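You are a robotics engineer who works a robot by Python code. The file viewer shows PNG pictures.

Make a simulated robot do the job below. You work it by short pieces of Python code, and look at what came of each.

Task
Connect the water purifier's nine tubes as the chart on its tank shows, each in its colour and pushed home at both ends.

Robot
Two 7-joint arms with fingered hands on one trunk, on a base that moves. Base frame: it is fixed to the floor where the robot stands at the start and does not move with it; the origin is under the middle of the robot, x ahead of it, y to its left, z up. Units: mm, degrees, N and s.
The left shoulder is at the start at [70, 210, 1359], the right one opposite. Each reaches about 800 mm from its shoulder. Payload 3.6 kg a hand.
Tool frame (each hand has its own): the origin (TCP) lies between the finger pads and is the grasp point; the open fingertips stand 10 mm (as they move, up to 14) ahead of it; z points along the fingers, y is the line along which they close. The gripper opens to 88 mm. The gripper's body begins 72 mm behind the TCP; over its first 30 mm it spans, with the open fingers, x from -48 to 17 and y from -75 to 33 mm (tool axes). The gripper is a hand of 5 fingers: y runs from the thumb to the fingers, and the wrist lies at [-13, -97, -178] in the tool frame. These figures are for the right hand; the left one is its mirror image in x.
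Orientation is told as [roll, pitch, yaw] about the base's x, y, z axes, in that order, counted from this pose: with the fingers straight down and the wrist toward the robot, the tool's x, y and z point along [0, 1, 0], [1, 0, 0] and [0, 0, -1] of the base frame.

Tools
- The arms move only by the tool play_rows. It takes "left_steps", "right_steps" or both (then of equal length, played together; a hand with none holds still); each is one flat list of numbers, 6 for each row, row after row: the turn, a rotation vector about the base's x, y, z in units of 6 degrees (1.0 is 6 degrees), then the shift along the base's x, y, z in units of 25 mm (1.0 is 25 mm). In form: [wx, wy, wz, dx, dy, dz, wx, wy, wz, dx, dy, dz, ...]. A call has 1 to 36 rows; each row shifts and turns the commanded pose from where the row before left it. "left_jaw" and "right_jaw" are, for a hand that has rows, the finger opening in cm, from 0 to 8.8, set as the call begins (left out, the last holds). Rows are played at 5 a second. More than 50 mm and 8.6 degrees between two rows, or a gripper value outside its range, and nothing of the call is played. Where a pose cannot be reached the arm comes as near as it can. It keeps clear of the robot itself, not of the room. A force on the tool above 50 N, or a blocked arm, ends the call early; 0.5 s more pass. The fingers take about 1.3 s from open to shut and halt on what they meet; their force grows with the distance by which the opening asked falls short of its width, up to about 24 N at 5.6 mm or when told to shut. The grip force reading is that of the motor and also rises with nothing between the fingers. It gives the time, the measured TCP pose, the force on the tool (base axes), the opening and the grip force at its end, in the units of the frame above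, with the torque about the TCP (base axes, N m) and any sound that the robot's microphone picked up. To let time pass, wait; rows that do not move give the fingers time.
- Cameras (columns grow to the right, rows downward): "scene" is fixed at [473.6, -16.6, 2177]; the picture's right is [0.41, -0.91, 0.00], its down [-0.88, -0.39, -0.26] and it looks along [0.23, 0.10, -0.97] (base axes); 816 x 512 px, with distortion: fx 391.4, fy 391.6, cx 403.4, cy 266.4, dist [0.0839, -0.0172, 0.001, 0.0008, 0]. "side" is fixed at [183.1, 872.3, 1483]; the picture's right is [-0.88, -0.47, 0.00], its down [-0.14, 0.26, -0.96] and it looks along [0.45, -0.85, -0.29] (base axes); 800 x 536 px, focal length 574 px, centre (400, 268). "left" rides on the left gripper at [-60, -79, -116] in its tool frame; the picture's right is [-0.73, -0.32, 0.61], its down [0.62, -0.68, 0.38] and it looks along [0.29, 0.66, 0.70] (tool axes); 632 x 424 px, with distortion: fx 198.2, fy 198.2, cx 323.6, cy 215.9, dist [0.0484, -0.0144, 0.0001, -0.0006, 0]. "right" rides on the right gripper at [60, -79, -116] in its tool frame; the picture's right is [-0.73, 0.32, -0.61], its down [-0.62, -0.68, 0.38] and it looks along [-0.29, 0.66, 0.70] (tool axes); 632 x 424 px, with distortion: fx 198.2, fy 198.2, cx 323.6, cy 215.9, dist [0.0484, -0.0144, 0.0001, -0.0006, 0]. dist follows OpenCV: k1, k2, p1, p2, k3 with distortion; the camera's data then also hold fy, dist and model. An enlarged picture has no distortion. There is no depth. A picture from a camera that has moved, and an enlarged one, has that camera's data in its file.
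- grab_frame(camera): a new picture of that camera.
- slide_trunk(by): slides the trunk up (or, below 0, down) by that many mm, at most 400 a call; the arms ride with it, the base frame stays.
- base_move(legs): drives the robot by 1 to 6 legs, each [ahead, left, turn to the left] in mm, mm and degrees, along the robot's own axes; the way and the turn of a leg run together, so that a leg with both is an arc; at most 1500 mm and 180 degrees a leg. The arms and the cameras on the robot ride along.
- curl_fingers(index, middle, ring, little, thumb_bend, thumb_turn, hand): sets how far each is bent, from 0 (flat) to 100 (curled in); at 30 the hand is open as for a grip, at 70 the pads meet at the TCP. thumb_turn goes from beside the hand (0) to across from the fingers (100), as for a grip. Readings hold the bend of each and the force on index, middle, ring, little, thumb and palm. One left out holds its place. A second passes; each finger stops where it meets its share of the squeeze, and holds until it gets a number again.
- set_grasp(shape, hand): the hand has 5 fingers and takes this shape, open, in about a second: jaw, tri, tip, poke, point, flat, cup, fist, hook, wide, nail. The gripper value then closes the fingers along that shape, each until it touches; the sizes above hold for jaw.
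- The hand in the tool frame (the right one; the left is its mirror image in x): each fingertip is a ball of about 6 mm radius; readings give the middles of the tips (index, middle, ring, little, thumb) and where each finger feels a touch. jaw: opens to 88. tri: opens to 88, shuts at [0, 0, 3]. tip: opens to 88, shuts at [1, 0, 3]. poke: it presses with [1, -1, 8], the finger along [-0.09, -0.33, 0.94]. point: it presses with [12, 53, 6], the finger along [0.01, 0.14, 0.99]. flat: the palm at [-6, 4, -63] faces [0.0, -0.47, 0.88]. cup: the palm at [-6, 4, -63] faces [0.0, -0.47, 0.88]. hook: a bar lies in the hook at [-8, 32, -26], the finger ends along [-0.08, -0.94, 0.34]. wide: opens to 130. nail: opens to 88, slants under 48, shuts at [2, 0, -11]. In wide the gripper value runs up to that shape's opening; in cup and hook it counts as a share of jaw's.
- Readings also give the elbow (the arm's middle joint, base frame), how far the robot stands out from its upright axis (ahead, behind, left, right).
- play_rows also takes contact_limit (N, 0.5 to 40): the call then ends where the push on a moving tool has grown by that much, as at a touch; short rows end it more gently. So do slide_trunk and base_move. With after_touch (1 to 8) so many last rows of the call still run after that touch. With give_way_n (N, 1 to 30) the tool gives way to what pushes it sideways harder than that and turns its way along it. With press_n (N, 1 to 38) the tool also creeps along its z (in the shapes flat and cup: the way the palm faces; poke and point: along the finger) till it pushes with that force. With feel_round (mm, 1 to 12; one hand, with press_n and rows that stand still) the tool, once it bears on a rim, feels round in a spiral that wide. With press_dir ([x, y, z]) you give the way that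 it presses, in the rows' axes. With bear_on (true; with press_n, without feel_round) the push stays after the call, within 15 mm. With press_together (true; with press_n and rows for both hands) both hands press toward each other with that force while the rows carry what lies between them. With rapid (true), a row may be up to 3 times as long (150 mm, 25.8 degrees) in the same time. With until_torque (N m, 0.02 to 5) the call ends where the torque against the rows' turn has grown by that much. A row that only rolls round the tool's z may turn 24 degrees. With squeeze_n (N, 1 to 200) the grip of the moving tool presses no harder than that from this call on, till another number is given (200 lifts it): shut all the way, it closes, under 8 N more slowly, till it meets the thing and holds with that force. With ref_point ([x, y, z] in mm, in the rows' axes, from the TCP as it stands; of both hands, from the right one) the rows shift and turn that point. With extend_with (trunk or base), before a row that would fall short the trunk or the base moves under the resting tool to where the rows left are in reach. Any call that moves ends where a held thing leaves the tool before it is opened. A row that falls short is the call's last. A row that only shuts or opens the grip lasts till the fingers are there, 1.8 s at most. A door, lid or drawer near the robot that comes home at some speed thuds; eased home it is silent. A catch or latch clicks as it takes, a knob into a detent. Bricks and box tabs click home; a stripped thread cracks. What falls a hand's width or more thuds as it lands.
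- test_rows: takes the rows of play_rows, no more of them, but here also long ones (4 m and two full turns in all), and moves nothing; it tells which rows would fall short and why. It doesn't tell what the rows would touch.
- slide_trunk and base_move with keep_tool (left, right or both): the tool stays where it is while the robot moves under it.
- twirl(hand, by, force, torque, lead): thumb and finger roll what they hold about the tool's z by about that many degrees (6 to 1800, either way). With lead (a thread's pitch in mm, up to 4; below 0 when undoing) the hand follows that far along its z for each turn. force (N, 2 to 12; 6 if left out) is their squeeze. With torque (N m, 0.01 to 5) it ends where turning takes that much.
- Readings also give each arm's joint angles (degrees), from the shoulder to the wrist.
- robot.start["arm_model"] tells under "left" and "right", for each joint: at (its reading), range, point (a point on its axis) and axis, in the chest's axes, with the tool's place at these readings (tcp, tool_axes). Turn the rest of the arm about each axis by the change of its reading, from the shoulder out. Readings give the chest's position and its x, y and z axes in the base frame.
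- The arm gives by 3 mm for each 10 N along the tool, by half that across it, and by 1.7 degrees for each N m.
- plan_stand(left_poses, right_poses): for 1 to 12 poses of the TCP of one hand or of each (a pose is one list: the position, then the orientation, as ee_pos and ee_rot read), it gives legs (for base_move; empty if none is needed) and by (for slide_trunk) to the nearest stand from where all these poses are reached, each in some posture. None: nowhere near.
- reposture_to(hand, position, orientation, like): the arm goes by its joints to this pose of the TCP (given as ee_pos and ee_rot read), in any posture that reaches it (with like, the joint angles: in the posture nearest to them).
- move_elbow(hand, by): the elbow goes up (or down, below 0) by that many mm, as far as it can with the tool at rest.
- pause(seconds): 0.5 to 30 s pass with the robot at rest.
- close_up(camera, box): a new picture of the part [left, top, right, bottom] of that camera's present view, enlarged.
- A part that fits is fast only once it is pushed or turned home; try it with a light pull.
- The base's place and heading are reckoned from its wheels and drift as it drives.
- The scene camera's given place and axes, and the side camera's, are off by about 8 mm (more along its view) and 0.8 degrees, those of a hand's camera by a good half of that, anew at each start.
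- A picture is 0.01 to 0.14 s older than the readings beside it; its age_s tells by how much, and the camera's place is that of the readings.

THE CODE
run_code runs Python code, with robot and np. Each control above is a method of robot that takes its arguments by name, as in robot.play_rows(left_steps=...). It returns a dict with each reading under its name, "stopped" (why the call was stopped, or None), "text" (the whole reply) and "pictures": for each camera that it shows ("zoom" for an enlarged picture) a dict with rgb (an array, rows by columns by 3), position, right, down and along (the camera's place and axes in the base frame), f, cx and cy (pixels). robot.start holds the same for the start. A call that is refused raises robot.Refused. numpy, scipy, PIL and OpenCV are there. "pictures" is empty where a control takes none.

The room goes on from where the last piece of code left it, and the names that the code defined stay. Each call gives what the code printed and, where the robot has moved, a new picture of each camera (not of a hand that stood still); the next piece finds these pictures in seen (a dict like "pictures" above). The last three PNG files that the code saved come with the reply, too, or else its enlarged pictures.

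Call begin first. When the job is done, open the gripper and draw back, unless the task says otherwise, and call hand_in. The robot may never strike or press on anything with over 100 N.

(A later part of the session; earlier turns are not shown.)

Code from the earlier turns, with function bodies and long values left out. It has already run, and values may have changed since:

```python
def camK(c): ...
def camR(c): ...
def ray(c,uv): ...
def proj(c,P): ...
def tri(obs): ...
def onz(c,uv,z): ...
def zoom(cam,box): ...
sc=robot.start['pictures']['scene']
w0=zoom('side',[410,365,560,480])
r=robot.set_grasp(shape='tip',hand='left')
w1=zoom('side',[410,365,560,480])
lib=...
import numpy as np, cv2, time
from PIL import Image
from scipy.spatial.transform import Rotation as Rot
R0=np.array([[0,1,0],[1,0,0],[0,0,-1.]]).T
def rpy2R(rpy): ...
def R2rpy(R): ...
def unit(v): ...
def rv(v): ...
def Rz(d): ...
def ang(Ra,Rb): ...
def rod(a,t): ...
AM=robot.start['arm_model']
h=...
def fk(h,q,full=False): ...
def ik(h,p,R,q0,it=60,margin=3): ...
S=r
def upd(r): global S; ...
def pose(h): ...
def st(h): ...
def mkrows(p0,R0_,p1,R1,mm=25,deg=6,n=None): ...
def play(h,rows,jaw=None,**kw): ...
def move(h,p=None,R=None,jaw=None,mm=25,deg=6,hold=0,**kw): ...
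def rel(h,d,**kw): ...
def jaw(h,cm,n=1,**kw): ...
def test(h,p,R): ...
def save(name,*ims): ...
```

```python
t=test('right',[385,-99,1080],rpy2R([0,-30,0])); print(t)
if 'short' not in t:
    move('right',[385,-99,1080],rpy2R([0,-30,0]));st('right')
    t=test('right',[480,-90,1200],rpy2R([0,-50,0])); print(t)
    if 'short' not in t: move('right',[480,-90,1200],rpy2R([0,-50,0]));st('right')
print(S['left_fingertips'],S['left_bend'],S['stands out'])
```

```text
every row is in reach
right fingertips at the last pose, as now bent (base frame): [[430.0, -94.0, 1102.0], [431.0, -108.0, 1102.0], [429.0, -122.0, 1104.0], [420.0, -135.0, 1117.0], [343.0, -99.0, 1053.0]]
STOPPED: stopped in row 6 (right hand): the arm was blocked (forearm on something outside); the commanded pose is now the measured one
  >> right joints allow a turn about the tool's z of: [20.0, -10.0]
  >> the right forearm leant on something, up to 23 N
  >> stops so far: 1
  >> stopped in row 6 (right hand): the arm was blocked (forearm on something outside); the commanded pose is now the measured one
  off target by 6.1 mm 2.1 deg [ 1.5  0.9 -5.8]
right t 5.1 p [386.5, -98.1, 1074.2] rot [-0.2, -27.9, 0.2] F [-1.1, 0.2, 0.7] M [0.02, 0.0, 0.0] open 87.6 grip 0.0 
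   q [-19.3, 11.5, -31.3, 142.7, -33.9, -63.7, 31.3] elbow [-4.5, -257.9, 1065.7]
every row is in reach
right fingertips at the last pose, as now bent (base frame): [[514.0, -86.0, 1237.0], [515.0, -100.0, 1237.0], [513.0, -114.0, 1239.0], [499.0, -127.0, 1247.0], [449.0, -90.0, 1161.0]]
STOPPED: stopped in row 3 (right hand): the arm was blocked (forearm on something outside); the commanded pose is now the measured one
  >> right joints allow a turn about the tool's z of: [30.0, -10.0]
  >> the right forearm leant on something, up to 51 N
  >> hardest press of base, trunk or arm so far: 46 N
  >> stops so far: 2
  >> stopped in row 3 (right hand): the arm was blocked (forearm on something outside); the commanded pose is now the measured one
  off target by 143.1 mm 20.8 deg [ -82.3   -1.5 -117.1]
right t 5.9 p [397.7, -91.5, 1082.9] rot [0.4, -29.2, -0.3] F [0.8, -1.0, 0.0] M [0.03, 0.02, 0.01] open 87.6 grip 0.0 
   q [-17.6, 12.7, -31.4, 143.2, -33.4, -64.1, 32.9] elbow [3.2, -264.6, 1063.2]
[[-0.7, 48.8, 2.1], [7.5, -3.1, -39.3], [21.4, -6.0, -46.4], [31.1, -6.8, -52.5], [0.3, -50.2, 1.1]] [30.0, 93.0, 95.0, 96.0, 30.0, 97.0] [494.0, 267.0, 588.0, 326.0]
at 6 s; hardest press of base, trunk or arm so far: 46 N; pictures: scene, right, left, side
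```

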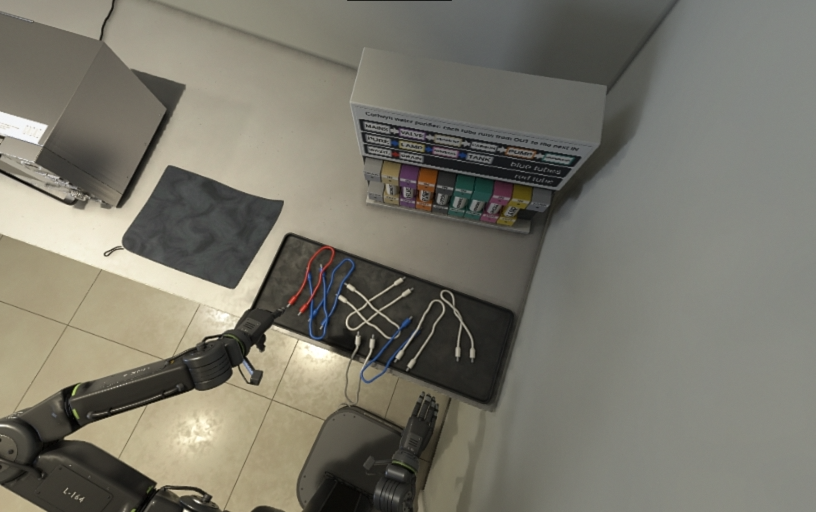

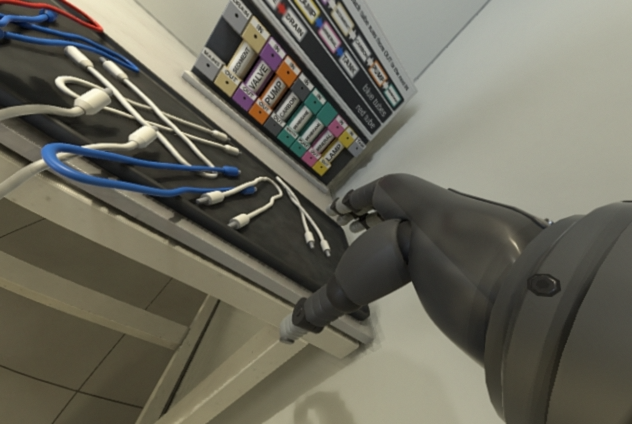

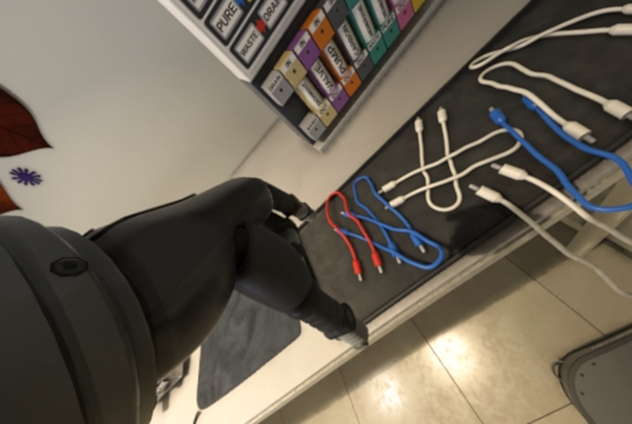

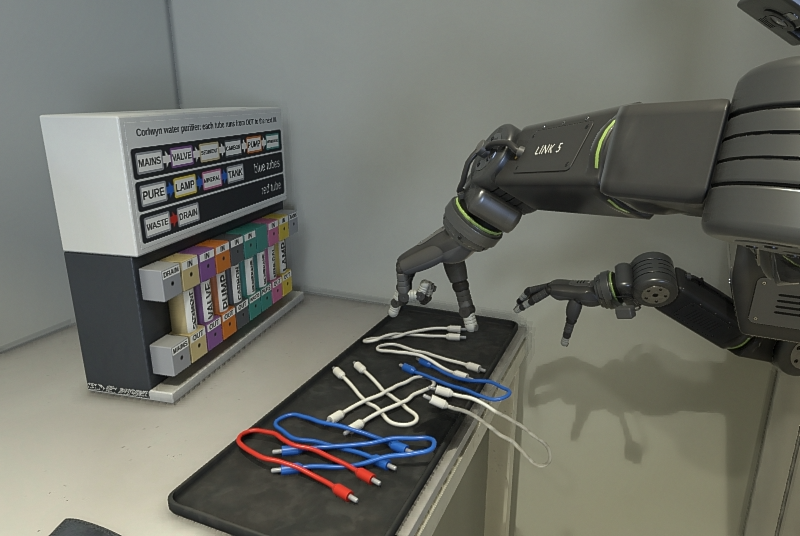

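```python
class Halt(Exception): pass
def upd(r,ok=False):
    global S
    S=r; bad=False
    for ln in r['text'].split('\n'):
        k=ln.split(':')[0]
        if not (k.startswith('left_') or k.startswith('right_') or 'joints allow' in k or k.startswith('hardest press') or k.startswith('stops so far') or k in ('time','trunk travel left (down, up)','robot x, y, heading','stands out','chest position','chest axes')):
            print('  >>',ln)
            if 'out of reach' in ln or 'leant' in ln: bad=True
    if (r.get('stopped') and not ok) or bad: raise Halt(str(r.get('stopped')))
    return r
def play(h,rows,jaw=None,ok=False,**kw):
    for i in range(0,len(rows),36):
        a={h+'_steps':[float(x) for row in rows[i:i+36] for x in row]}
        if jaw is not None: a[h+'_jaw']=float(jaw)
        r=upd(robot.play_rows(**a,**kw),ok)
        if r.get('stopped'): break
    return r
r=upd(robot.base_move(legs=[[-10,150,0]])); st('right'); st('left'); print(S['robot x, y, heading'],S['chest position'],S['chest axes'])
```

```text
>> the right forearm leant on something, up to 38 N
Traceback (most recent call last):
  File "code9", line 20, in <module>
    r=upd(robot.base_move(legs=[[-10,150,0]])); st('right'); st('left'); print(S['robot x, y, heading'],S['chest position'],S['chest axes'])
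  File "code9", line 11, in upd
    if (r.get('stopped') and not ok) or bad: raise Halt(str(r.get('stopped')))
                                             ^^^^^^^^^^^^^^^^^^^^^^^^^^^^^^^^^
Halt: None
at 8 s; hardest press of base, trunk or arm so far: 46 N; pictures: scene, right, left, side
```

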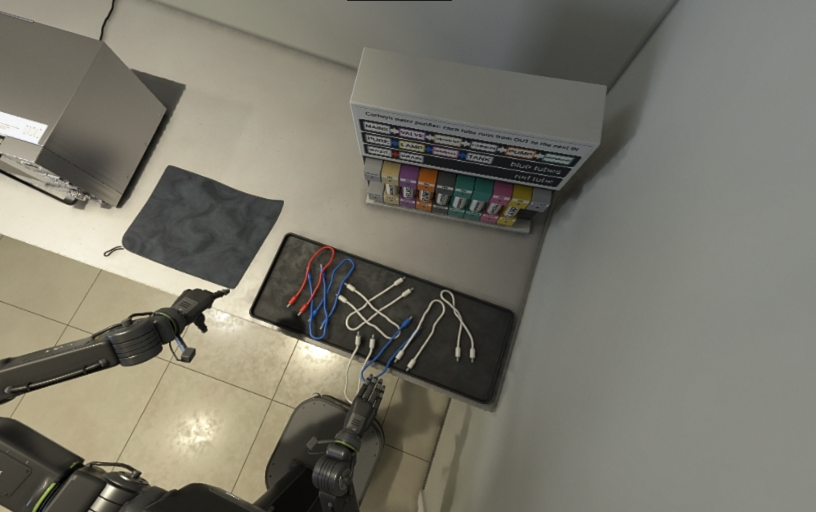

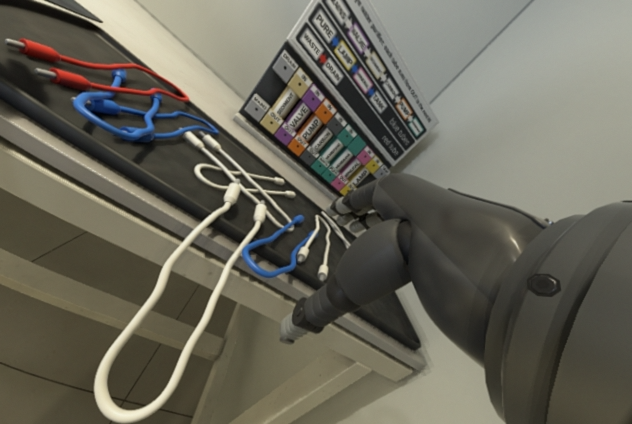

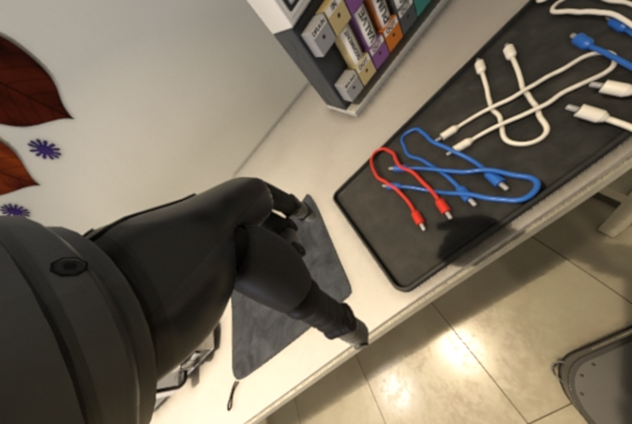

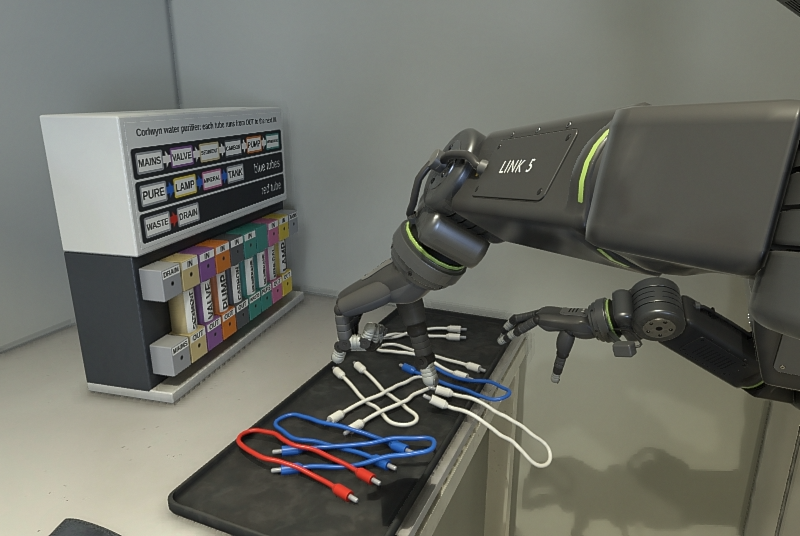

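```python
st('right'); st('left'); print(S['robot x, y, heading'],S['chest position'],S['chest axes'],S['stands out'])
PY=13.2
def portW(row,k,yaw=PY):
    n=Rz(yaw)@[1,0,0]; l=Rz(yaw)@[0,1,0]
    return np.array([906,273,1063.6 if row=='B' else 1193.6])-l*50.5*k
def gripR(h,d,a=35,roll=0):
    # tool orientation such that the plug axis d lies a degrees from tool x (index side) toward tool z; roll>0 leans the hand to the right seen along d
    d=unit(d); u=unit(np.array([0,0,1.])-d*d[2]); u=rod(d,np.radians(roll))@u
    ca,sa=np.cos(np.radians(a)),np.sin(np.radians(a)); sg=1 if h=='right' else -1
    x=sg*(d*ca+u*sa); z=d*sa-u*ca; y=np.cross(z,x)
    return np.array([x,y,z]).T
rng=np.random.default_rng(0)
def sols(h,p,R,base,n=12,seeds=None):
    bx,by,hd,cz=base; Rb=Rz(hd); c=np.array([bx+3,by+2,cz])
    pl=Rb.T@(p-c); Rl=Rb.T@R; out=[]; rg=AM[h]['rg']
    for i in range(n):
        q0=np.array([rng.uniform(-30,90),rng.uniform(0,90),rng.uniform(-70,70),rng.uniform(40,120),rng.uniform(-140,140),rng.uniform(-50,50),rng.uniform(-150,150)]) if seeds is None else seeds[i]
        q,e=ik(h,pl,Rl,q0,40)
        if e<2e-3:
            pts=fk(h,q,True)[2]@Rb.T+c
            out.append((q,pts[3],pts[5],np.minimum(q-rg[:,0],rg[:,1]-q).min()))
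    return out
nn=Rz(PY)@[1,0,0]
for h,base in [('right',(280,250,0,1360)),('right',(250,150,25,1360)),('left',(260,50,-20,1360))]:
    print(h,base)
    for row,k in [('B',0),('T',0),('B',4),('B',8),('T',9)]:
        so=sols(h,portW(row,k)-nn*12,gripR(h,nn,35,0),base)
        so.sort(key=lambda s:-s[3])
        print(row,k,len(so),*(so[0] if so else []))
```

```text
right t 7.5 p [382.4, 45.1, 1081.5] rot [0.4, -29.2, -0.4] F [0.0, 0.0, -0.4] M [0.02, 0.01, 0.01] open 87.6 grip 0.1 
   q [-17.7, 12.4, -32.0, 142.8, -34.2, -64.2, 32.7] elbow [-7.6, -113.1, 1061.2]
left t 7.5 p [425.3, 439.9, 1233.8] rot [0.1, 0.2, 0.0] F [-0.4, 0.1, -0.5] M [0.0, 0.01, 0.0] open 88.3 grip 0.1 
   q [-13.7, 106.1, 18.5, 133.9, 73.3, -59.4, 58.1] elbow [112.0, 650.6, 1442.3]
[-8.3, 146.7, 0.1] [-6.8, 144.9, 1359.4] [[1.0, -0.0016, -0.0014], [0.0016, 1.0, 0.0012], [0.0014, -0.0012, 1.0]] [491.0, 267.0, 576.0, 334.0]
right (280, 250, 0, 1360)
B 0 1 [  94.76  -12.08 -132.58   66.3  -111.63   77.99   -2.33] [ 647.25  125.07 1365.22] [ 762.78  338.92 1202.09] 3.010551121241832
T 0 0
B 4 11 [ 31.01 -12.11  -4.03  80.24 -42.98 -76.12  92.54] [ 530.59  106.6  1118.48] [ 808.86  142.31 1202.01] 4.877486407479566
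B 8 10 [ 41.46   3.82  13.24  64.72 -27.86 -61.48  77.26] [ 574.96   13.07 1149.85] [ 855.    -54.34 1202.03] 19.523478731977562
T 9 11 [  93.85   46.62 -102.93   65.05   49.6   -60.24  122.83] [ 582.38 -163.6  1368.9 ] [ 866.49 -103.5  1331.98] 20.764499990876537
right (250, 150, 25, 1360)
B 0 0
T 0 0
B 4 8 [ 102.72   36.16 -140.98   91.1  -124.54   75.11    3.55] [ 707.68  -53.47 1394.79] [ 808.9   142.26 1202.09] 5.894582765473643
B 8 11 [  34.9     1.72   43.67   85.36  142.04   64.05 -113.37] [ 591.21   43.72 1121.17] [ 854.85  -54.45 1202.07] 16.949744244171796
T 9 12 [-40.21 115.47  14.9   87.65  56.38 -58.38 147.23] [ 620.7  -212.75 1447.59] [ 866.45 -103.53 1331.98] 22.6215287158645
left (260, 50, -20, 1360)
B 0 6 [ 31.3  -19.02  33.9   95.71 -69.95 -76.88  96.03] [ 533.38   85.69 1120.79] [ 807.07  150.27 1202.04] 3.9777186374047844
T 0 0
B 4 0
B 8 0
T 9 0
at 8 s; hardest press of base, trunk or arm so far: 46 N; pictures: none, as the robot has not moved
```

```python
def sp1(w,u,v):
    up=u-np.sum(u*w,-1,keepdims=True)*w; vp=v-np.sum(v*w,-1,keepdims=True)*w
    return np.arctan2(np.sum(w*np.cross(up,vp),-1),np.sum(up*vp,-1))
def rods(w,t):
    K=np.array([[0,-w[2],w[1]],[w[2],0,-w[0]],[-w[1],w[0],0]]); t=np.asarray(t)[...,None,None]
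    return np.eye(3)+np.sin(t)*K+(1-np.cos(t))*(K@K)
def dec3(Rm,w1,w2,w3,sg):
    v=Rm@w3; c=w1@w2; a1=v@w1; a2=w2@w3
    al=(c*a2-a1)/(c*c-1); be=(c*a1-a2)/(c*c-1); cr=np.cross(w1,w2)
    g2=np.maximum(1-al**2-be**2-2*al*be*c,0)/(cr@cr)
    z=al[:,None]*w1+be[:,None]*w2+sg*np.sqrt(g2)[:,None]*cr
    t2=sp1(w2,np.broadcast_to(w3,z.shape),z); t1=sp1(w1,z,v)
    R3=np.swapaxes(rods(w1,t1)@rods(w2,t2),1,2)@Rm
    u=unit(np.cross(w3,w2)); t3=sp1(w3,np.broadcast_to(u,z.shape),R3@u)
    return np.stack([t1,t2,t3],1)
PHI=np.radians(np.arange(0,360,4.))
def aik(h,p,R):
    m=AM[h];P=m['P'];A=m['A'];Sh=P[1];E=P[3];W=P[5];at=np.array(m['at']);rg=m['rg']
    Rg=R@m['Rt'].T; Wt=p-Rg@(np.array(m['tcp'])-W); D=np.linalg.norm(Wt-Sh)
    q4=np.linspace(rg[3,0],rg[3,1],72); Ws=E+rods(A[3],np.radians(q4-at[3]))@(W-E); ds=np.linalg.norm(Ws-Sh,axis=1)
    i0=ds.argmax(); q4=q4[i0:]; ds=ds[i0:]
    if D>ds[0] or D<ds[-1]: return np.zeros((0,7)),np.zeros((0,3)),np.zeros(0),Wt
    t4=np.interp(-D,-ds,q4); R4=rod(A[3],np.radians(t4-at[3])); u=unit(E+R4@(W-E)-Sh); v=unit(Wt-Sh)
    ax=np.cross(u,v); Ra=rod(unit(ax),np.arctan2(np.linalg.norm(ax),u@v))
    R123=rods(v,PHI)@Ra; R567=np.swapaxes(R123@R4,1,2)@Rg; El=Sh+R123@(E-Sh)
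    Q=[];EE=[]
    for s1 in (1,-1):
        a=dec3(R123,A[0],A[1],A[2],s1)
        for s2 in (1,-1):
            b=dec3(R567,A[4],A[5],A[6],s2)
            q=np.degrees(np.c_[a,np.full(len(a),np.radians(t4-at[3])),b])+at
            Q.append((q+180)%360-180);EE.append(El)
    Q=np.vstack(Q);EE=np.vstack(EE); mg=np.minimum(Q-rg[:,0],rg[:,1]-Q).min(1); k=mg>0
    return Q[k],EE[k],mg[k],Wt
def segd(P,A_,B_):
    d=B_-A_; t=np.clip(np.sum((P-A_)*d,-1)/np.sum(d*d,-1),0,1); return np.linalg.norm(A_+t[...,None]*d-P,axis=-1)
def wall(x): return -330+x*0.06
def wsols(h,p,R,base=None):
    if base is None:
        c=np.array(S['chest position']); Rb=np.array(S['chest axes']).T
    else:
        bx,by,hd,cz=base; Rb=Rz(hd); c=np.array([bx+3,by+2,cz])
    Q,E,mg,W=aik(h,Rb.T@(np.array(p)-c),Rb.T@R)
    Ew=E@Rb.T+c; Ww=Rb@W+c
    ok=(Ew[:,1]>wall(Ew[:,0])+110)&((Ew[:,2]>1110)|(Ew[:,0]<330))&(Q[:,1]>0)&((np.abs(E[:,1])>200)|(E[:,0]>230))
    return Q[ok],Ew[ok],mg[ok],Ww
q=np.array(S['right_joint angles']);p,R=fk('right',q);Q,E,mg,W=aik('right',p,R);print(Q[np.abs(Q-q).sum(1).argmin()],q)
ports=[('B',0),('T',0),('B',2),('T',2),('B',4),('T',4),('B',6),('B',8),('T',9)]
for h,bases in [('right',[(280,150,0,1400),(280,250,0,1400),(280,350,0,1400),(220,150,30,1400)]),('left',[(280,20,0,1400),(280,100,0,1400),(250,50,-20,1400),(250,100,-40,1400)])]:
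  for base in bases:
    print(h,base)
    for roll in (-60,-45,-30,-15,0,15,30,45,60):
        if (h=='left' and roll>15) or (h=='right' and roll<-15): continue
        o=[]
        for row,k in ports:
            Q,E,mg,W=wsols(h,portW(row,k)-nn*12,gripR(h,nn,38,roll),base)
            o.append(int(mg.max()) if len(mg) else -1)
        print('   ',roll,o)
```

```text
[-18.62  10.92 -31.12 142.8  -33.95 -63.19  31.03] [-17.7  12.4 -32.  142.8 -34.2 -64.2  32.7]
right (280, 150, 0, 1400)
    -15 [-1, -1, -1, -1, -1, -1, 7, 21, 13]
    0 [-1, -1, -1, -1, 10, 9, 15, 23, 7]
    15 [-1, -1, 3, 5, 18, 16, 24, 15, 1]
    30 [-1, -1, 24, 22, 27, 23, 26, 16, -1]
    45 [-1, 22, 33, 29, 36, 31, 18, 17, 7]
    60 [28, 31, 41, 36, 41, 18, 21, 21, 14]
right (280, 250, 0, 1400)
    -15 [-1, -1, -1, -1, 4, 3, 20, 30, 25]
    0 [-1, -1, 9, 9, 12, 10, 19, 27, 29]
    15 [5, 5, 18, 16, 21, 18, 30, 37, 33]
    30 [23, 21, 26, 23, 30, 24, 37, 43, 33]
    45 [31, 29, 35, 30, 40, 32, 43, 27, 17]
    60 [41, 36, 45, 37, 45, 37, 42, -1, -1]
right (280, 350, 0, 1400)
    -15 [-1, -1, 3, 1, 19, 5, 29, 40, 35]
    0 [7, 7, 11, 8, 18, 13, 25, 41, 39]
    15 [15, 14, 20, 16, 27, 20, 33, 34, 29]
    30 [25, 22, 30, 23, 36, 27, 42, -1, -1]
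    45 [34, 30, 39, 31, 43, 32, 42, -1, -1]
    60 [44, 37, 46, 37, 44, 34, -1, -1, -1]
right (220, 150, 30, 1400)
    -15 [-1, -1, -1, -1, 8, -1, 21, 31, 29]
    0 [4, 1, 5, 1, 8, 7, 18, 27, 30]
    15 [11, 8, 13, 7, 17, 12, 24, 29, 35]
    30 [20, 15, 22, 14, 27, 17, 35, 33, 32]
    45 [29, 24, 32, 23, 39, 20, 27, 25, 25]
    60 [38, 33, 46, 34, 50, 23, 25, 31, 14]
left (280, 20, 0, 1400)
    -60 [38, 32, 35, 31, 36, 30, 26, -1, -1]
    -45 [30, 22, 27, 23, 26, 23, -1, -1, -1]
    -30 [20, 15, 19, 15, 18, 14, -1, -1, -1]
    -15 [11, 7, 11, 9, -1, -1, -1, -1, -1]
    0 [3, 2, 0, 0, -1, -1, -1, -1, -1]
    15 [-1, -1, -1, -1, -1, -1, -1, -1, -1]
left (280, 100, 0, 1400)
    -60 [31, 30, 33, 29, 31, 29, -1, -1, -1]
    -45 [26, 21, 25, 22, 20, 20, -1, -1, -1]
    -30 [18, 15, 17, 14, -1, -1, -1, -1, -1]
    -15 [9, 7, 0, 0, -1, -1, -1, -1, -1]
    0 [2, 0, -1, -1, -1, -1, -1, -1, -1]
    15 [-1, -1, -1, -1, -1, -1, -1, -1, -1]
left (250, 50, -20, 1400)
    -60 [31, 33, 28, 27, 31, 27, 34, 25, -1]
    -45 [29, 28, 25, 16, 24, 18, 24, -1, -1]
    -30 [16, 20, 15, 9, 16, 11, 16, -1, -1]
    -15 [7, 10, 8, 3, 7, 3, -1, -1, -1]
    0 [0, 1, 1, -1, 0, -1, -1, -1, -1]
    15 [-1, -1, -1, -1, -1, -1, -1, -1, -1]
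left (250, 100, -40, 1400)
    -60 [32, 21, 34, 24, 31, 24, 30, 32, 25]
    -45 [31, 21, 21, 26, 19, 18, 22, 22, 15]
    -30 [24, 23, 11, 19, 12, 11, 12, -1, -1]
    -15 [9, 16, 2, 9, 4, 2, 5, -1, -1]
    0 [0, 8, -1, 1, -1, -1, -1, -1, -1]
    15 [-1, 1, -1, -1, -1, -1, -1, -1, -1]
at 8 s; hardest press of base, trunk or arm so far: 46 N; pictures: none, as the robot has not moved
```

```python
def guard(h):
    e=np.array(S[h+'_elbow'])
    if e[1]<wall(e[0])+110: raise Halt('elbow near wall %s'%e)
    if e[0]>340 and e[2]<1085: raise Halt('elbow near table %s'%e)
def move(h,p=None,R=None,jaw=None,mm=25,deg=6,hold=0,seg=6,**kw):
    p0,R0_=pose(h)
    p=p0 if p is None else np.array(p,float); R=R0_ if R is None else R
    rows=mkrows(p0,R0_,p,R,mm,deg)
    if len(rows)>2:
        t=test(h,p,R)
        if 'every row is in reach' not in t: print(t.split('\n')[0]); raise Halt('test')
    rows=rows+[[0]*6]*hold
    for i in range(0,len(rows),seg):
        r=play(h,rows[i:i+seg],jaw if i==0 else None,**kw); guard(h)
        if r.get('stopped'): break
    p1,R1=pose(h); e=np.linalg.norm(p1-p); ea=ang(R1,R)
    if e>3 or ea>1.5: print('  off target by %.1f mm %.1f deg'%(e,ea),p1-p)
    return r
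move('left',[440,430,1200],rpy2R([0,-45,0])); st('left')
upd(robot.move_elbow(hand='left',by=-350)); st('left')
```

```text
left hand would fall short: row 3, 4, 5, 6 (row 3: joint 4 at its end (1 is at the shoulder); short by 3.0 mm and 4.0 degrees; the last pose is in reach with the trunk moved by -250.0 mm; with extend_with the robot looks for a place from which the rows are in reach)
Traceback (most recent call last):
  File "code12", line 20, in <module>
    move('left',[440,430,1200],rpy2R([0,-45,0])); st('left')
    ~~~~^^^^^^^^^^^^^^^^^^^^^^^^^^^^^^^^^^^^^^^^
  File "code12", line 12, in move
    if 'every row is in reach' not in t: print(t.split('\n')[0]); raise Halt('test')
                                                                  ^^^^^^^^^^^^^^^^^^
Halt: test
at 8 s; hardest press of base, trunk or arm so far: 46 N; pictures: scene, side
```

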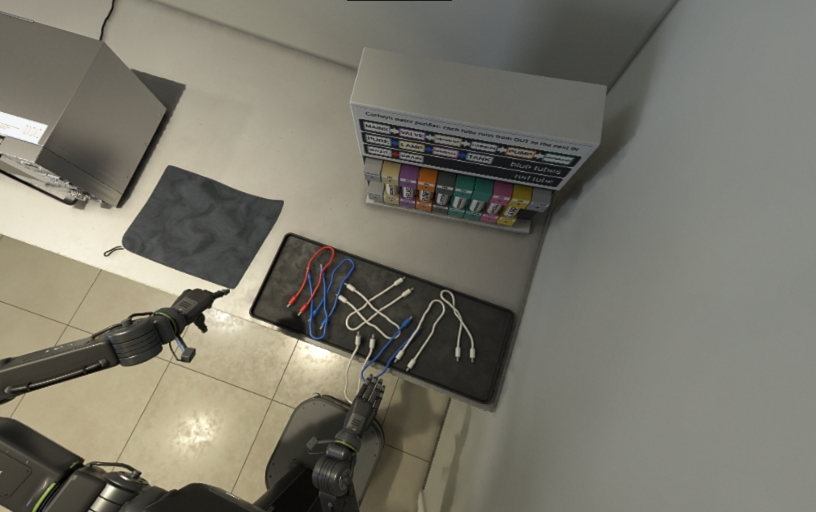

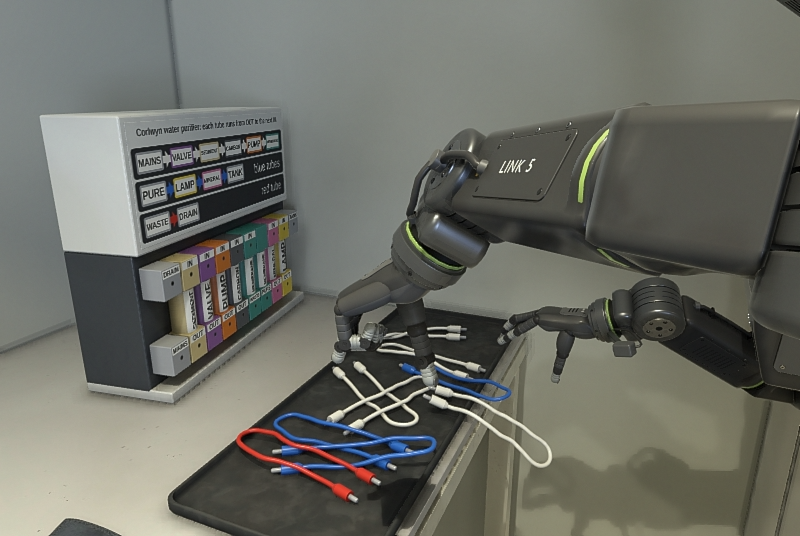

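```python
move('left',[560,430,1150],rpy2R([0,-45,0])); st('left')
upd(robot.move_elbow(hand='left',by=-300)); st('left')
move('right',[560,20,1180],rpy2R([0,-45,0]),seg=3); st('right')
```

```text
off target by 4.7 mm 0.4 deg [-1.5  4.4 -0.9]
left t 11.0 p [558.5, 434.4, 1149.1] rot [-0.5, -45.0, 0.5] F [0.2, -0.4, 1.0] M [0.0, 0.01, 0.01] open 88.3 grip 0.0 
   q [-67.5, 119.9, 29.4, 120.0, -27.4, -61.2, 132.8] elbow [222.6, 614.7, 1403.0]
  >> left hand out of reach, approached as far as the arm can: row 1
Traceback (most recent call last):
  File "code13", line 3, in <module>
    upd(robot.move_elbow(hand='left',by=-300)); st('left')
    ~~~^^^^^^^^^^^^^^^^^^^^^^^^^^^^^^^^^^^^^^^
  File "code9", line 11, in upd
    if (r.get('stopped') and not ok) or bad: raise Halt(str(r.get('stopped')))
                                             ^^^^^^^^^^^^^^^^^^^^^^^^^^^^^^^^^
Halt: None
at 12 s; hardest press of base, trunk or arm so far: 46 N; pictures: scene, right, left, side
```

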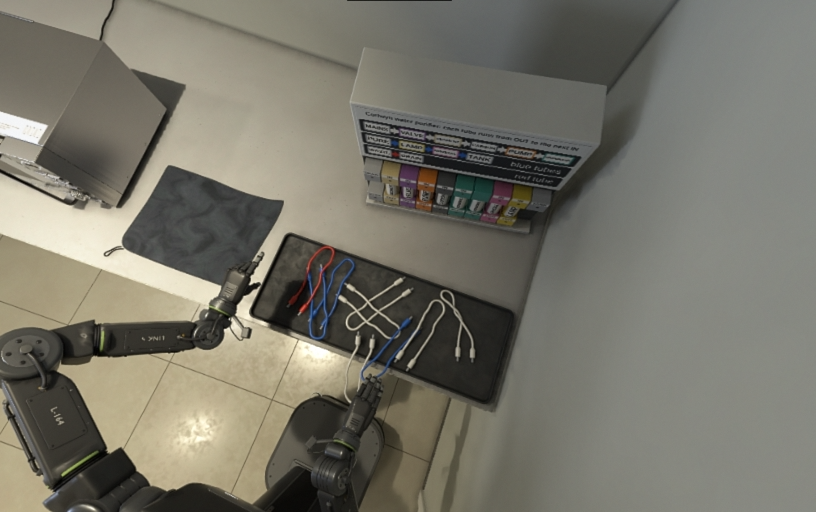

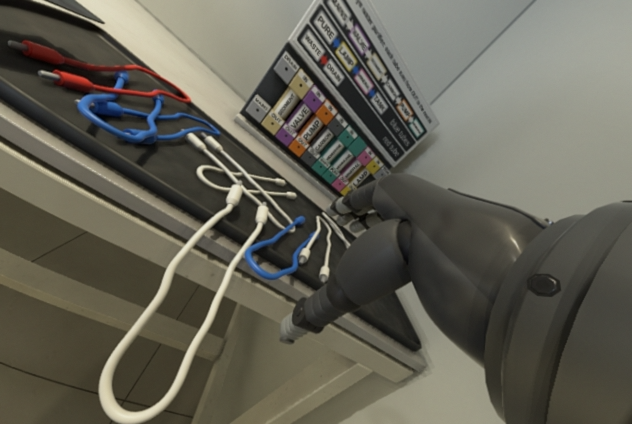

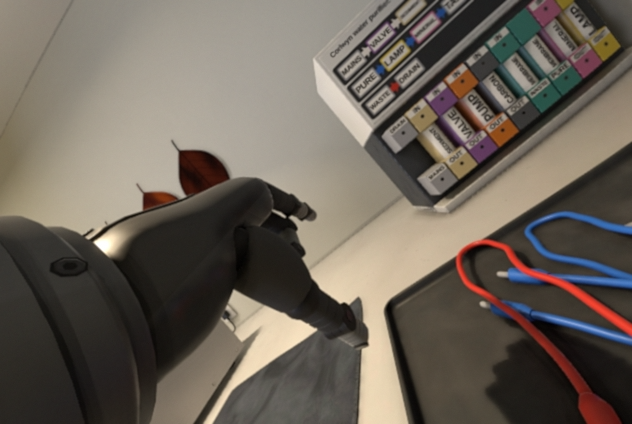

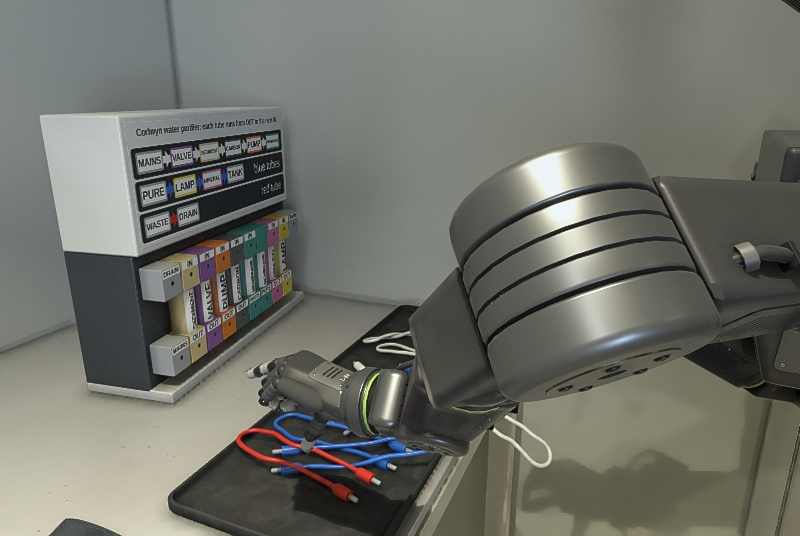

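```python
def jpath(h,q1,q0=None,n=11):
    q0=np.array(S[h+'_joint angles']) if q0 is None else q0; c=np.array(S['chest position']); Rb=np.array(S['chest axes']).T
    for t in np.linspace(0,1,n):
        p,R,pts,ax=fk(h,q0+(q1-q0)*t,True); print('  %.1f tcp'%t,(Rb@p+c).round(),'elbow',(Rb@pts[3]+c).round(),'wrist',(Rb@pts[5]+c).round())
st('left')
Q,E,mg,W=wsols('left',[560,450,1200],rpy2R([0,-45,0]))
for i in np.argsort(-mg)[:6]: print(Q[i],E[i],mg[i])
k=np.where(np.abs(Q[:,4])<90)[0]; i=k[np.argmin(np.abs(Q[k,1]-25))]; ql=Q[i]; print(ql); jpath('left',ql)
```

```text
left t 11.5 p [559.0, 433.3, 1150.5] rot [-0.4, -45.0, 0.5] F [0.9, 0.8, 0.3] M [0.01, 0.03, 0.02] open 88.3 grip 0.1 
   q [-67.6, 120.0, 29.4, 119.9, -27.3, -61.1, 132.8] elbow [221.8, 616.1, 1401.8]
[  88.3    76.47 -109.17  122.35  -16.88  -47.47  106.16] [ 159.11  648.33 1349.4 ] 21.648945576358244
[ 100.77   74.95 -123.32  122.35  -18.16  -48.55  110.75] [ 165.27  646.41 1365.44] 21.648945576358244
[ 12.29   4.94  18.38 122.35  22.91 -55.96 -15.25] [ 152.31  392.1  1069.73] 21.648945576358244
[ 13.43   1.71  20.38 122.35  23.29 -57.37 -19.19] [ 158.08  375.81 1070.08] 21.648945576358244
[ 11.26   8.21  16.43 122.35  22.41 -54.58 -11.23] [ 146.89  408.49 1070.54] 21.648945576358244
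[ 10.33  11.51  14.52 122.35  21.78 -53.23  -7.12] [ 141.85  424.91 1072.48] 21.648945576358244
[  7.64  24.95   7.05 122.35  17.9  -48.33  10.27]
  0.0 tcp [ 556.  433. 1150.] elbow [ 224.  615. 1402.] wrist [ 362.  445. 1207.]
  0.1 tcp [ 552.  507. 1175.] elbow [ 178.  639. 1399.] wrist [ 358.  483. 1229.]
  0.2 tcp [ 536.  568. 1190.] elbow [ 133.  655. 1384.] wrist [ 348.  514. 1245.]
  0.3 tcp [ 515.  612. 1193.] elbow [  94.  663. 1356.] wrist [ 337.  537. 1253.]
  0.4 tcp [ 496.  638. 1186.] elbow [  63.  662. 1319.] wrist [ 326.  551. 1255.]
  0.5 tcp [ 484.  644. 1173.] elbow [  43.  652. 1276.] wrist [ 319.  557. 1251.]
  0.6 tcp [ 482.  633. 1158.] elbow [  36.  634. 1229.] wrist [ 317.  553. 1245.]
  0.7 tcp [ 491.  605. 1148.] elbow [  42.  607. 1184.] wrist [ 322.  541. 1240.]
  0.8 tcp [ 510.  563. 1149.] elbow [  61.  574. 1143.] wrist [ 333.  522. 1238.]
  0.9 tcp [ 535.  510. 1165.] elbow [  90.  534. 1112.] wrist [ 348.  495. 1243.]
  1.0 tcp [ 560.  450. 1200.] elbow [ 126.  489. 1091.] wrist [ 366.  463. 1257.]
at 12 s; hardest press of base, trunk or arm so far: 46 N; pictures: none, as the robot has not moved
```

```python
upd(robot.reposture_to(hand='left',position=[560,450,1200],orientation=[0,-45,0],like=[float(x) for x in ql])); st('left')
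move('right',[560,20,1180],rpy2R([0,-45,0]),seg=3); st('right')
upd(robot.set_grasp(shape='tip',hand='right'))
```

```text
left t 14.1 p [560.4, 449.0, 1199.7] rot [0.0, -44.9, 0.2] F [-0.3, 0.6, -0.5] M [0.01, 0.04, -0.02] open 88.3 grip 0.1 
   q [15.0, 63.8, -23.0, 123.1, -3.3, -43.2, 68.4] elbow [128.1, 625.2, 1225.9]
right t 17.7 p [560.5, 21.2, 1180.5] rot [-0.2, -44.9, 0.0] F [-0.8, 1.5, -0.6] M [0.02, -0.04, -0.04] open 87.6 grip 0.0 
   q [13.6, 12.3, -22.6, 123.8, -19.7, -57.5, 30.6] elbow [158.9, -117.8, 1071.1]
at 19 s; hardest press of base, trunk or arm so far: 46 N; pictures: scene, right, left, side
```

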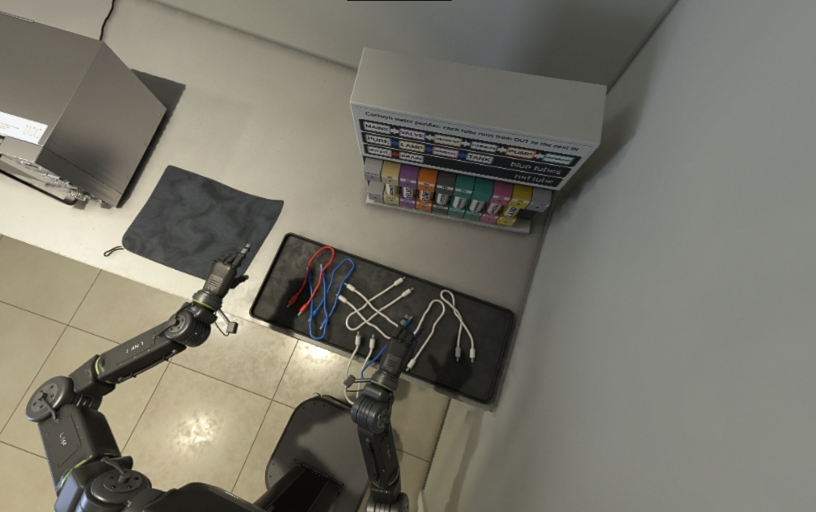

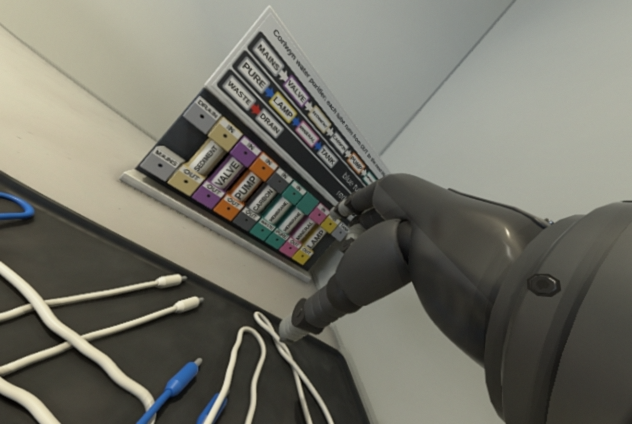

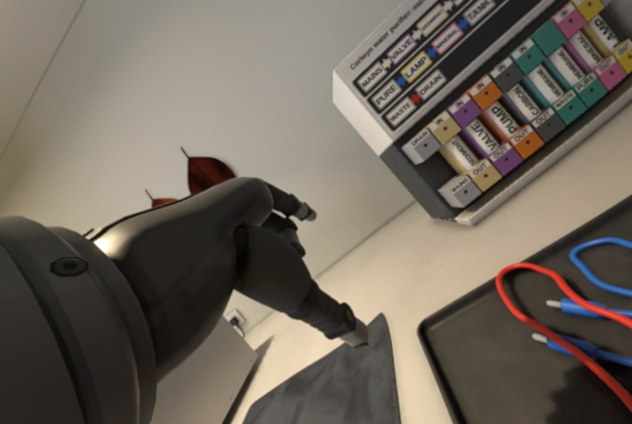

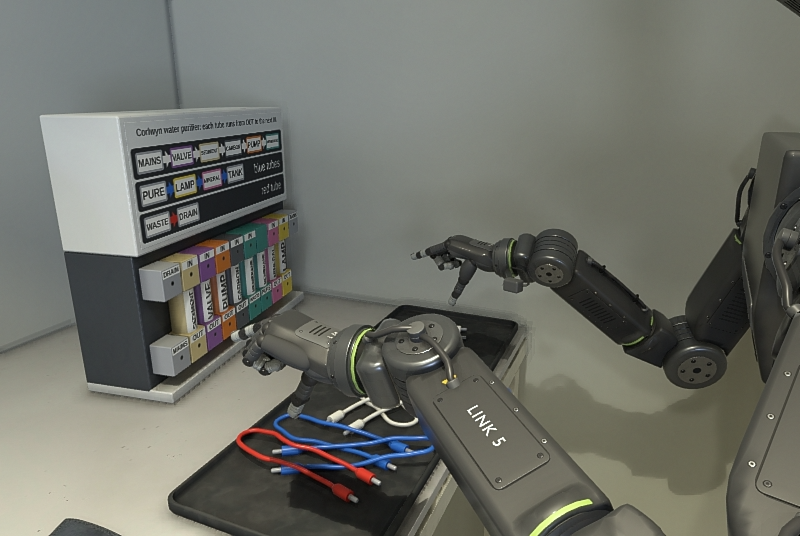

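```python
CAL={k:np.zeros(6) for k in ('left','right','scene','side')}   # mount corrections: rotvec (rad), shift (mm), camera axes
def corr(c,x):
    Rn=Rot.from_matrix(camR(c).T).as_matrix(); Rc=Rn@rv(x[:3]); d=dict(c)
    d['position']=np.array(c['position'],float)+Rn@x[3:]; d['right'],d['down'],d['along']=Rc.T; return d
SZ={'left':(632,424),'right':(632,424),'scene':(816,512),'side':(800,536)}
def grab(cam):
    c=robot.grab_frame(camera=cam)['pictures'][cam]; d=corr(c,CAL[cam]); d['raw']={k:v for k,v in c.items() if k!='rgb'}; d['cam']=cam; return d
def zoomc(cam,box):
    c=zoom(cam,box); d=corr(c,CAL[cam]); d['raw']={k:v for k,v in c.items() if k!='rgb'}; d['cam']=cam; return d
def boxat(cam,uv,zf):
    W,H=SZ[cam]; w,h=W/zf,H/zf; l=np.clip(uv[0]-w/2,0,W-w); t=np.clip(uv[1]-h/2,0,H-h); return [l,t,l+w,t+h]
def look(cam,P,zf=6,g=None):
    g=grab(cam) if g is None else g
    return zoomc(cam,boxat(cam,proj(g,P),zf))
def rect(c,P,ex,ey,hx,hy,res):
    xs=np.arange(-hx,hx+1e-6,res); ys=np.arange(-hy,hy+1e-6,res); X,Y=np.meshgrid(xs,ys)
    G=np.array(P)+X[...,None]*ex+Y[...,None]*ey
    if c.get('dist') is None:
        Q=(G-c['position'])@camR(c).T; zz=np.maximum(Q[...,2],1e-3); u=Q[...,0]/zz*c['f']+c['cx']; v=Q[...,1]/zz*c.get('fy',c['f'])+c['cy']
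    else:
        uv=proj(c,G.reshape(-1,3)).reshape(X.shape+(2,)); u,v=uv[...,0],uv[...,1]
    return cv2.remap(c['rgb'],u.astype('f4'),v.astype('f4'),cv2.INTER_LINEAR,borderValue=0)
PORTS=[('T',k) for k in (0,1,2,3,4,5,7,8,9)]+[('B',k) for k in range(9)]
PW={p:portW(*p) for p in PORTS}
nn=Rz(PY)@[1,0,0]; ll=Rz(PY)@[0,1,0]; up=np.array([0,0,1.])
g=grab('right'); z=look('right',PW['B',2]+[0,0,65],3.5,g)
im=rect(z,PW['B',2]+[0,0,65],-ll,-up,140,110,0.3)
g=grab('left'); z=look('left',PW['B',2]+[0,0,65],3.5,g)
im2=rect(z,PW['B',2]+[0,0,65],-ll,-up,140,110,0.3)
save('a.png',im,im2)
```

```text
at 19 s; hardest press of base, trunk or arm so far: 46 N; pictures: a.png
```

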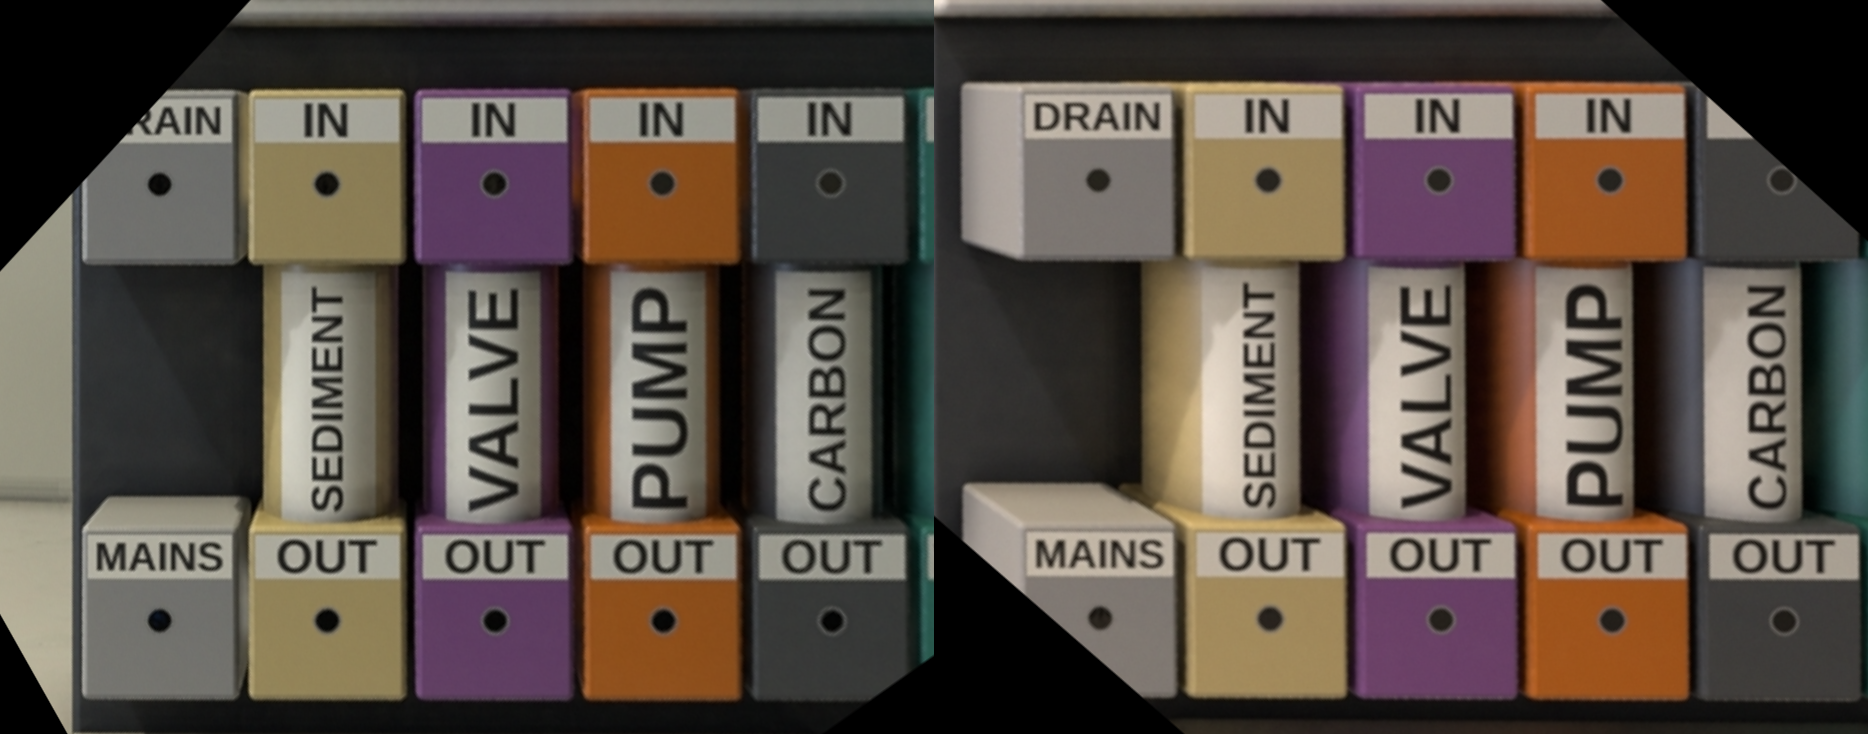

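```python
upd(robot.slide_trunk(by=35))
upd(robot.move_elbow(hand='left',by=-100))
upd(robot.base_move(legs=[[100,150,0]])); st('left'); st('right'); print(S['robot x, y, heading'],S['chest position'])
RES=0.2
_r=np.hypot(*np.meshgrid(np.arange(-32,33),np.arange(-32,33)))*RES
TM=np.clip((_r-3.45)/0.5,-1,1).astype('f4'); MK=(_r<5.2).astype('f4')
def findhole(c,P,srch=14):
    hx=srch+6.4; im=rect(c,P,-ll,-up,hx,hx,RES)
    gy=im.astype('f4').max(2)*0.5+im.astype('f4').mean(2)*0.5
    sc_=cv2.matchTemplate(gy,TM,cv2.TM_CCOEFF_NORMED,mask=MK); sc_[~np.isfinite(sc_)]=0
    valid=cv2.erode((im.sum(2)>0).astype('u1'),np.ones((45,45),'u1'))[32:-32,32:-32]; sc_=sc_*valid[:sc_.shape[0],:sc_.shape[1]]
    j,i=np.unravel_index(sc_.argmax(),sc_.shape); s=float(sc_[j,i])
    if s<0.5 or i in (0,sc_.shape[1]-1) or j in (0,sc_.shape[0]-1): return None,0,im
    di=0.5*(sc_[j,i-1]-sc_[j,i+1])/(sc_[j,i-1]-2*s+sc_[j,i+1]); dj=0.5*(sc_[j-1,i]-sc_[j+1,i])/(sc_[j-1,i]-2*s+sc_[j+1,i])
    x=(i+di+32)*RES-hx; y=(j+dj+32)*RES-hx
    im=im.copy(); cv2.circle(im,(int(i+32),int(j+32)),26,(0,255,0),1)
    return np.array(P)-ll*x-up*y,s,im
def inview(c,P,m=8):
    H,W=c['rgb'].shape[:2]; Q=camR(c)@(np.array(P)-c['position'])
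    if Q[2]<20 or np.hypot(Q[0],Q[1])/Q[2]>1.9: return False
    u,v=proj(c,P); return m<u<W-m and m<v<H-m
def portobs(cam,zf=4,thr=0.8,srch=14,ports=None,maxz=8):
    g=grab(cam); todo=[p for p in (ports or PORTS) if inview(g,PW[p],12)]; out=[]; nz=0
    while todo and nz<maxz:
        uv=np.array([proj(g,PW[p]) for p in todo]); W,H=SZ[cam]
        near=[i for i in range(len(todo)) if abs(uv[i,0]-uv[0,0])<W/zf*0.7 and abs(uv[i,1]-uv[0,1])<H/zf*0.6]
        sel=[0]
        for i in near[1:]:
            e=np.ptp(uv[sel+[i]],axis=0)
            if e[0]<W/zf*0.72 and e[1]<H/zf*0.62: sel.append(i)
        z=zoomc(cam,boxat(cam,(uv[sel].min(0)+uv[sel].max(0))/2,zf)); nz+=1
        for i in sel:
            P,s,im=findhole(z,PW[todo[i]],srch)
            if P is not None and s>thr: out.append(dict(cam=cam,port=todo[i],raw=z['raw'],uv=proj(z,P),s=s,P=P,im=im))
        todo=[p for i,p in enumerate(todo) if i not in sel]
    return out
OB=[]
for cam in ('right','left','side','scene'):
    o=portobs(cam); print(cam,[(x['port'],round(x['s'],2)) for x in o]); OB.append(o)
ims=[np.hstack([cv2.resize(x['im'],(80,80)) for x in o]+[np.zeros((80,80*(18-len(o)),3),'u1')]) for o in OB]
save('a.png',np.vstack(ims))
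```

```text
left t 23.1 p [662.4, 599.0, 1233.5] rot [-0.1, -45.0, 0.2] F [-0.6, 0.1, 0.1] M [0.0, 0.01, -0.02] open 88.3 grip 0.2 
   q [6.7, 40.5, -1.8, 123.1, 10.5, -44.9, 32.5] elbow [218.7, 700.5, 1166.3]
right t 23.1 p [662.1, 168.7, 1214.3] rot [-0.3, -44.8, 0.0] F [-0.7, 0.2, 0.2] M [0.02, 0.01, -0.04] open 87.8 grip 0.1 
   q [13.9, 13.0, -23.0, 123.7, -19.8, -57.6, 31.5] elbow [260.3, 25.6, 1107.1]
[89.3, 293.3, -0.3] [95.0, 296.4, 1395.9]
right []
left []
side [(('T', 0), 0.99), (('T', 1), 0.98), (('T', 2), 0.96), (('T', 3), 0.99), (('T', 5), 0.96), (('T', 7), 0.99), (('T', 8), 0.98), (('T', 9), 0.99), (('B', 5), 0.96), (('B', 6), 0.96), (('B', 7), 0.98), (('B', 8), 0.98), (('B', 3), 0.99), (('B', 4), 0.81)]
scene [(('T', 0), 0.98), (('T', 1), 0.97), (('T', 2), 0.96), (('T', 3), 0.97), (('T', 4), 0.83), (('T', 5), 0.96), (('T', 7), 0.98), (('B', 0), 0.96), (('B', 1), 0.96), (('B', 2), 0.95), (('B', 3), 0.96), (('B', 4), 0.83), (('B', 5), 0.96), (('B', 6), 0.95), (('B', 7), 0.96), (('B', 8), 0.96), (('T', 8), 0.97), (('T', 9), 0.98)]
at 23 s; hardest press of base, trunk or arm so far: 46 N; pictures: scene, right, left, side, a.png
```

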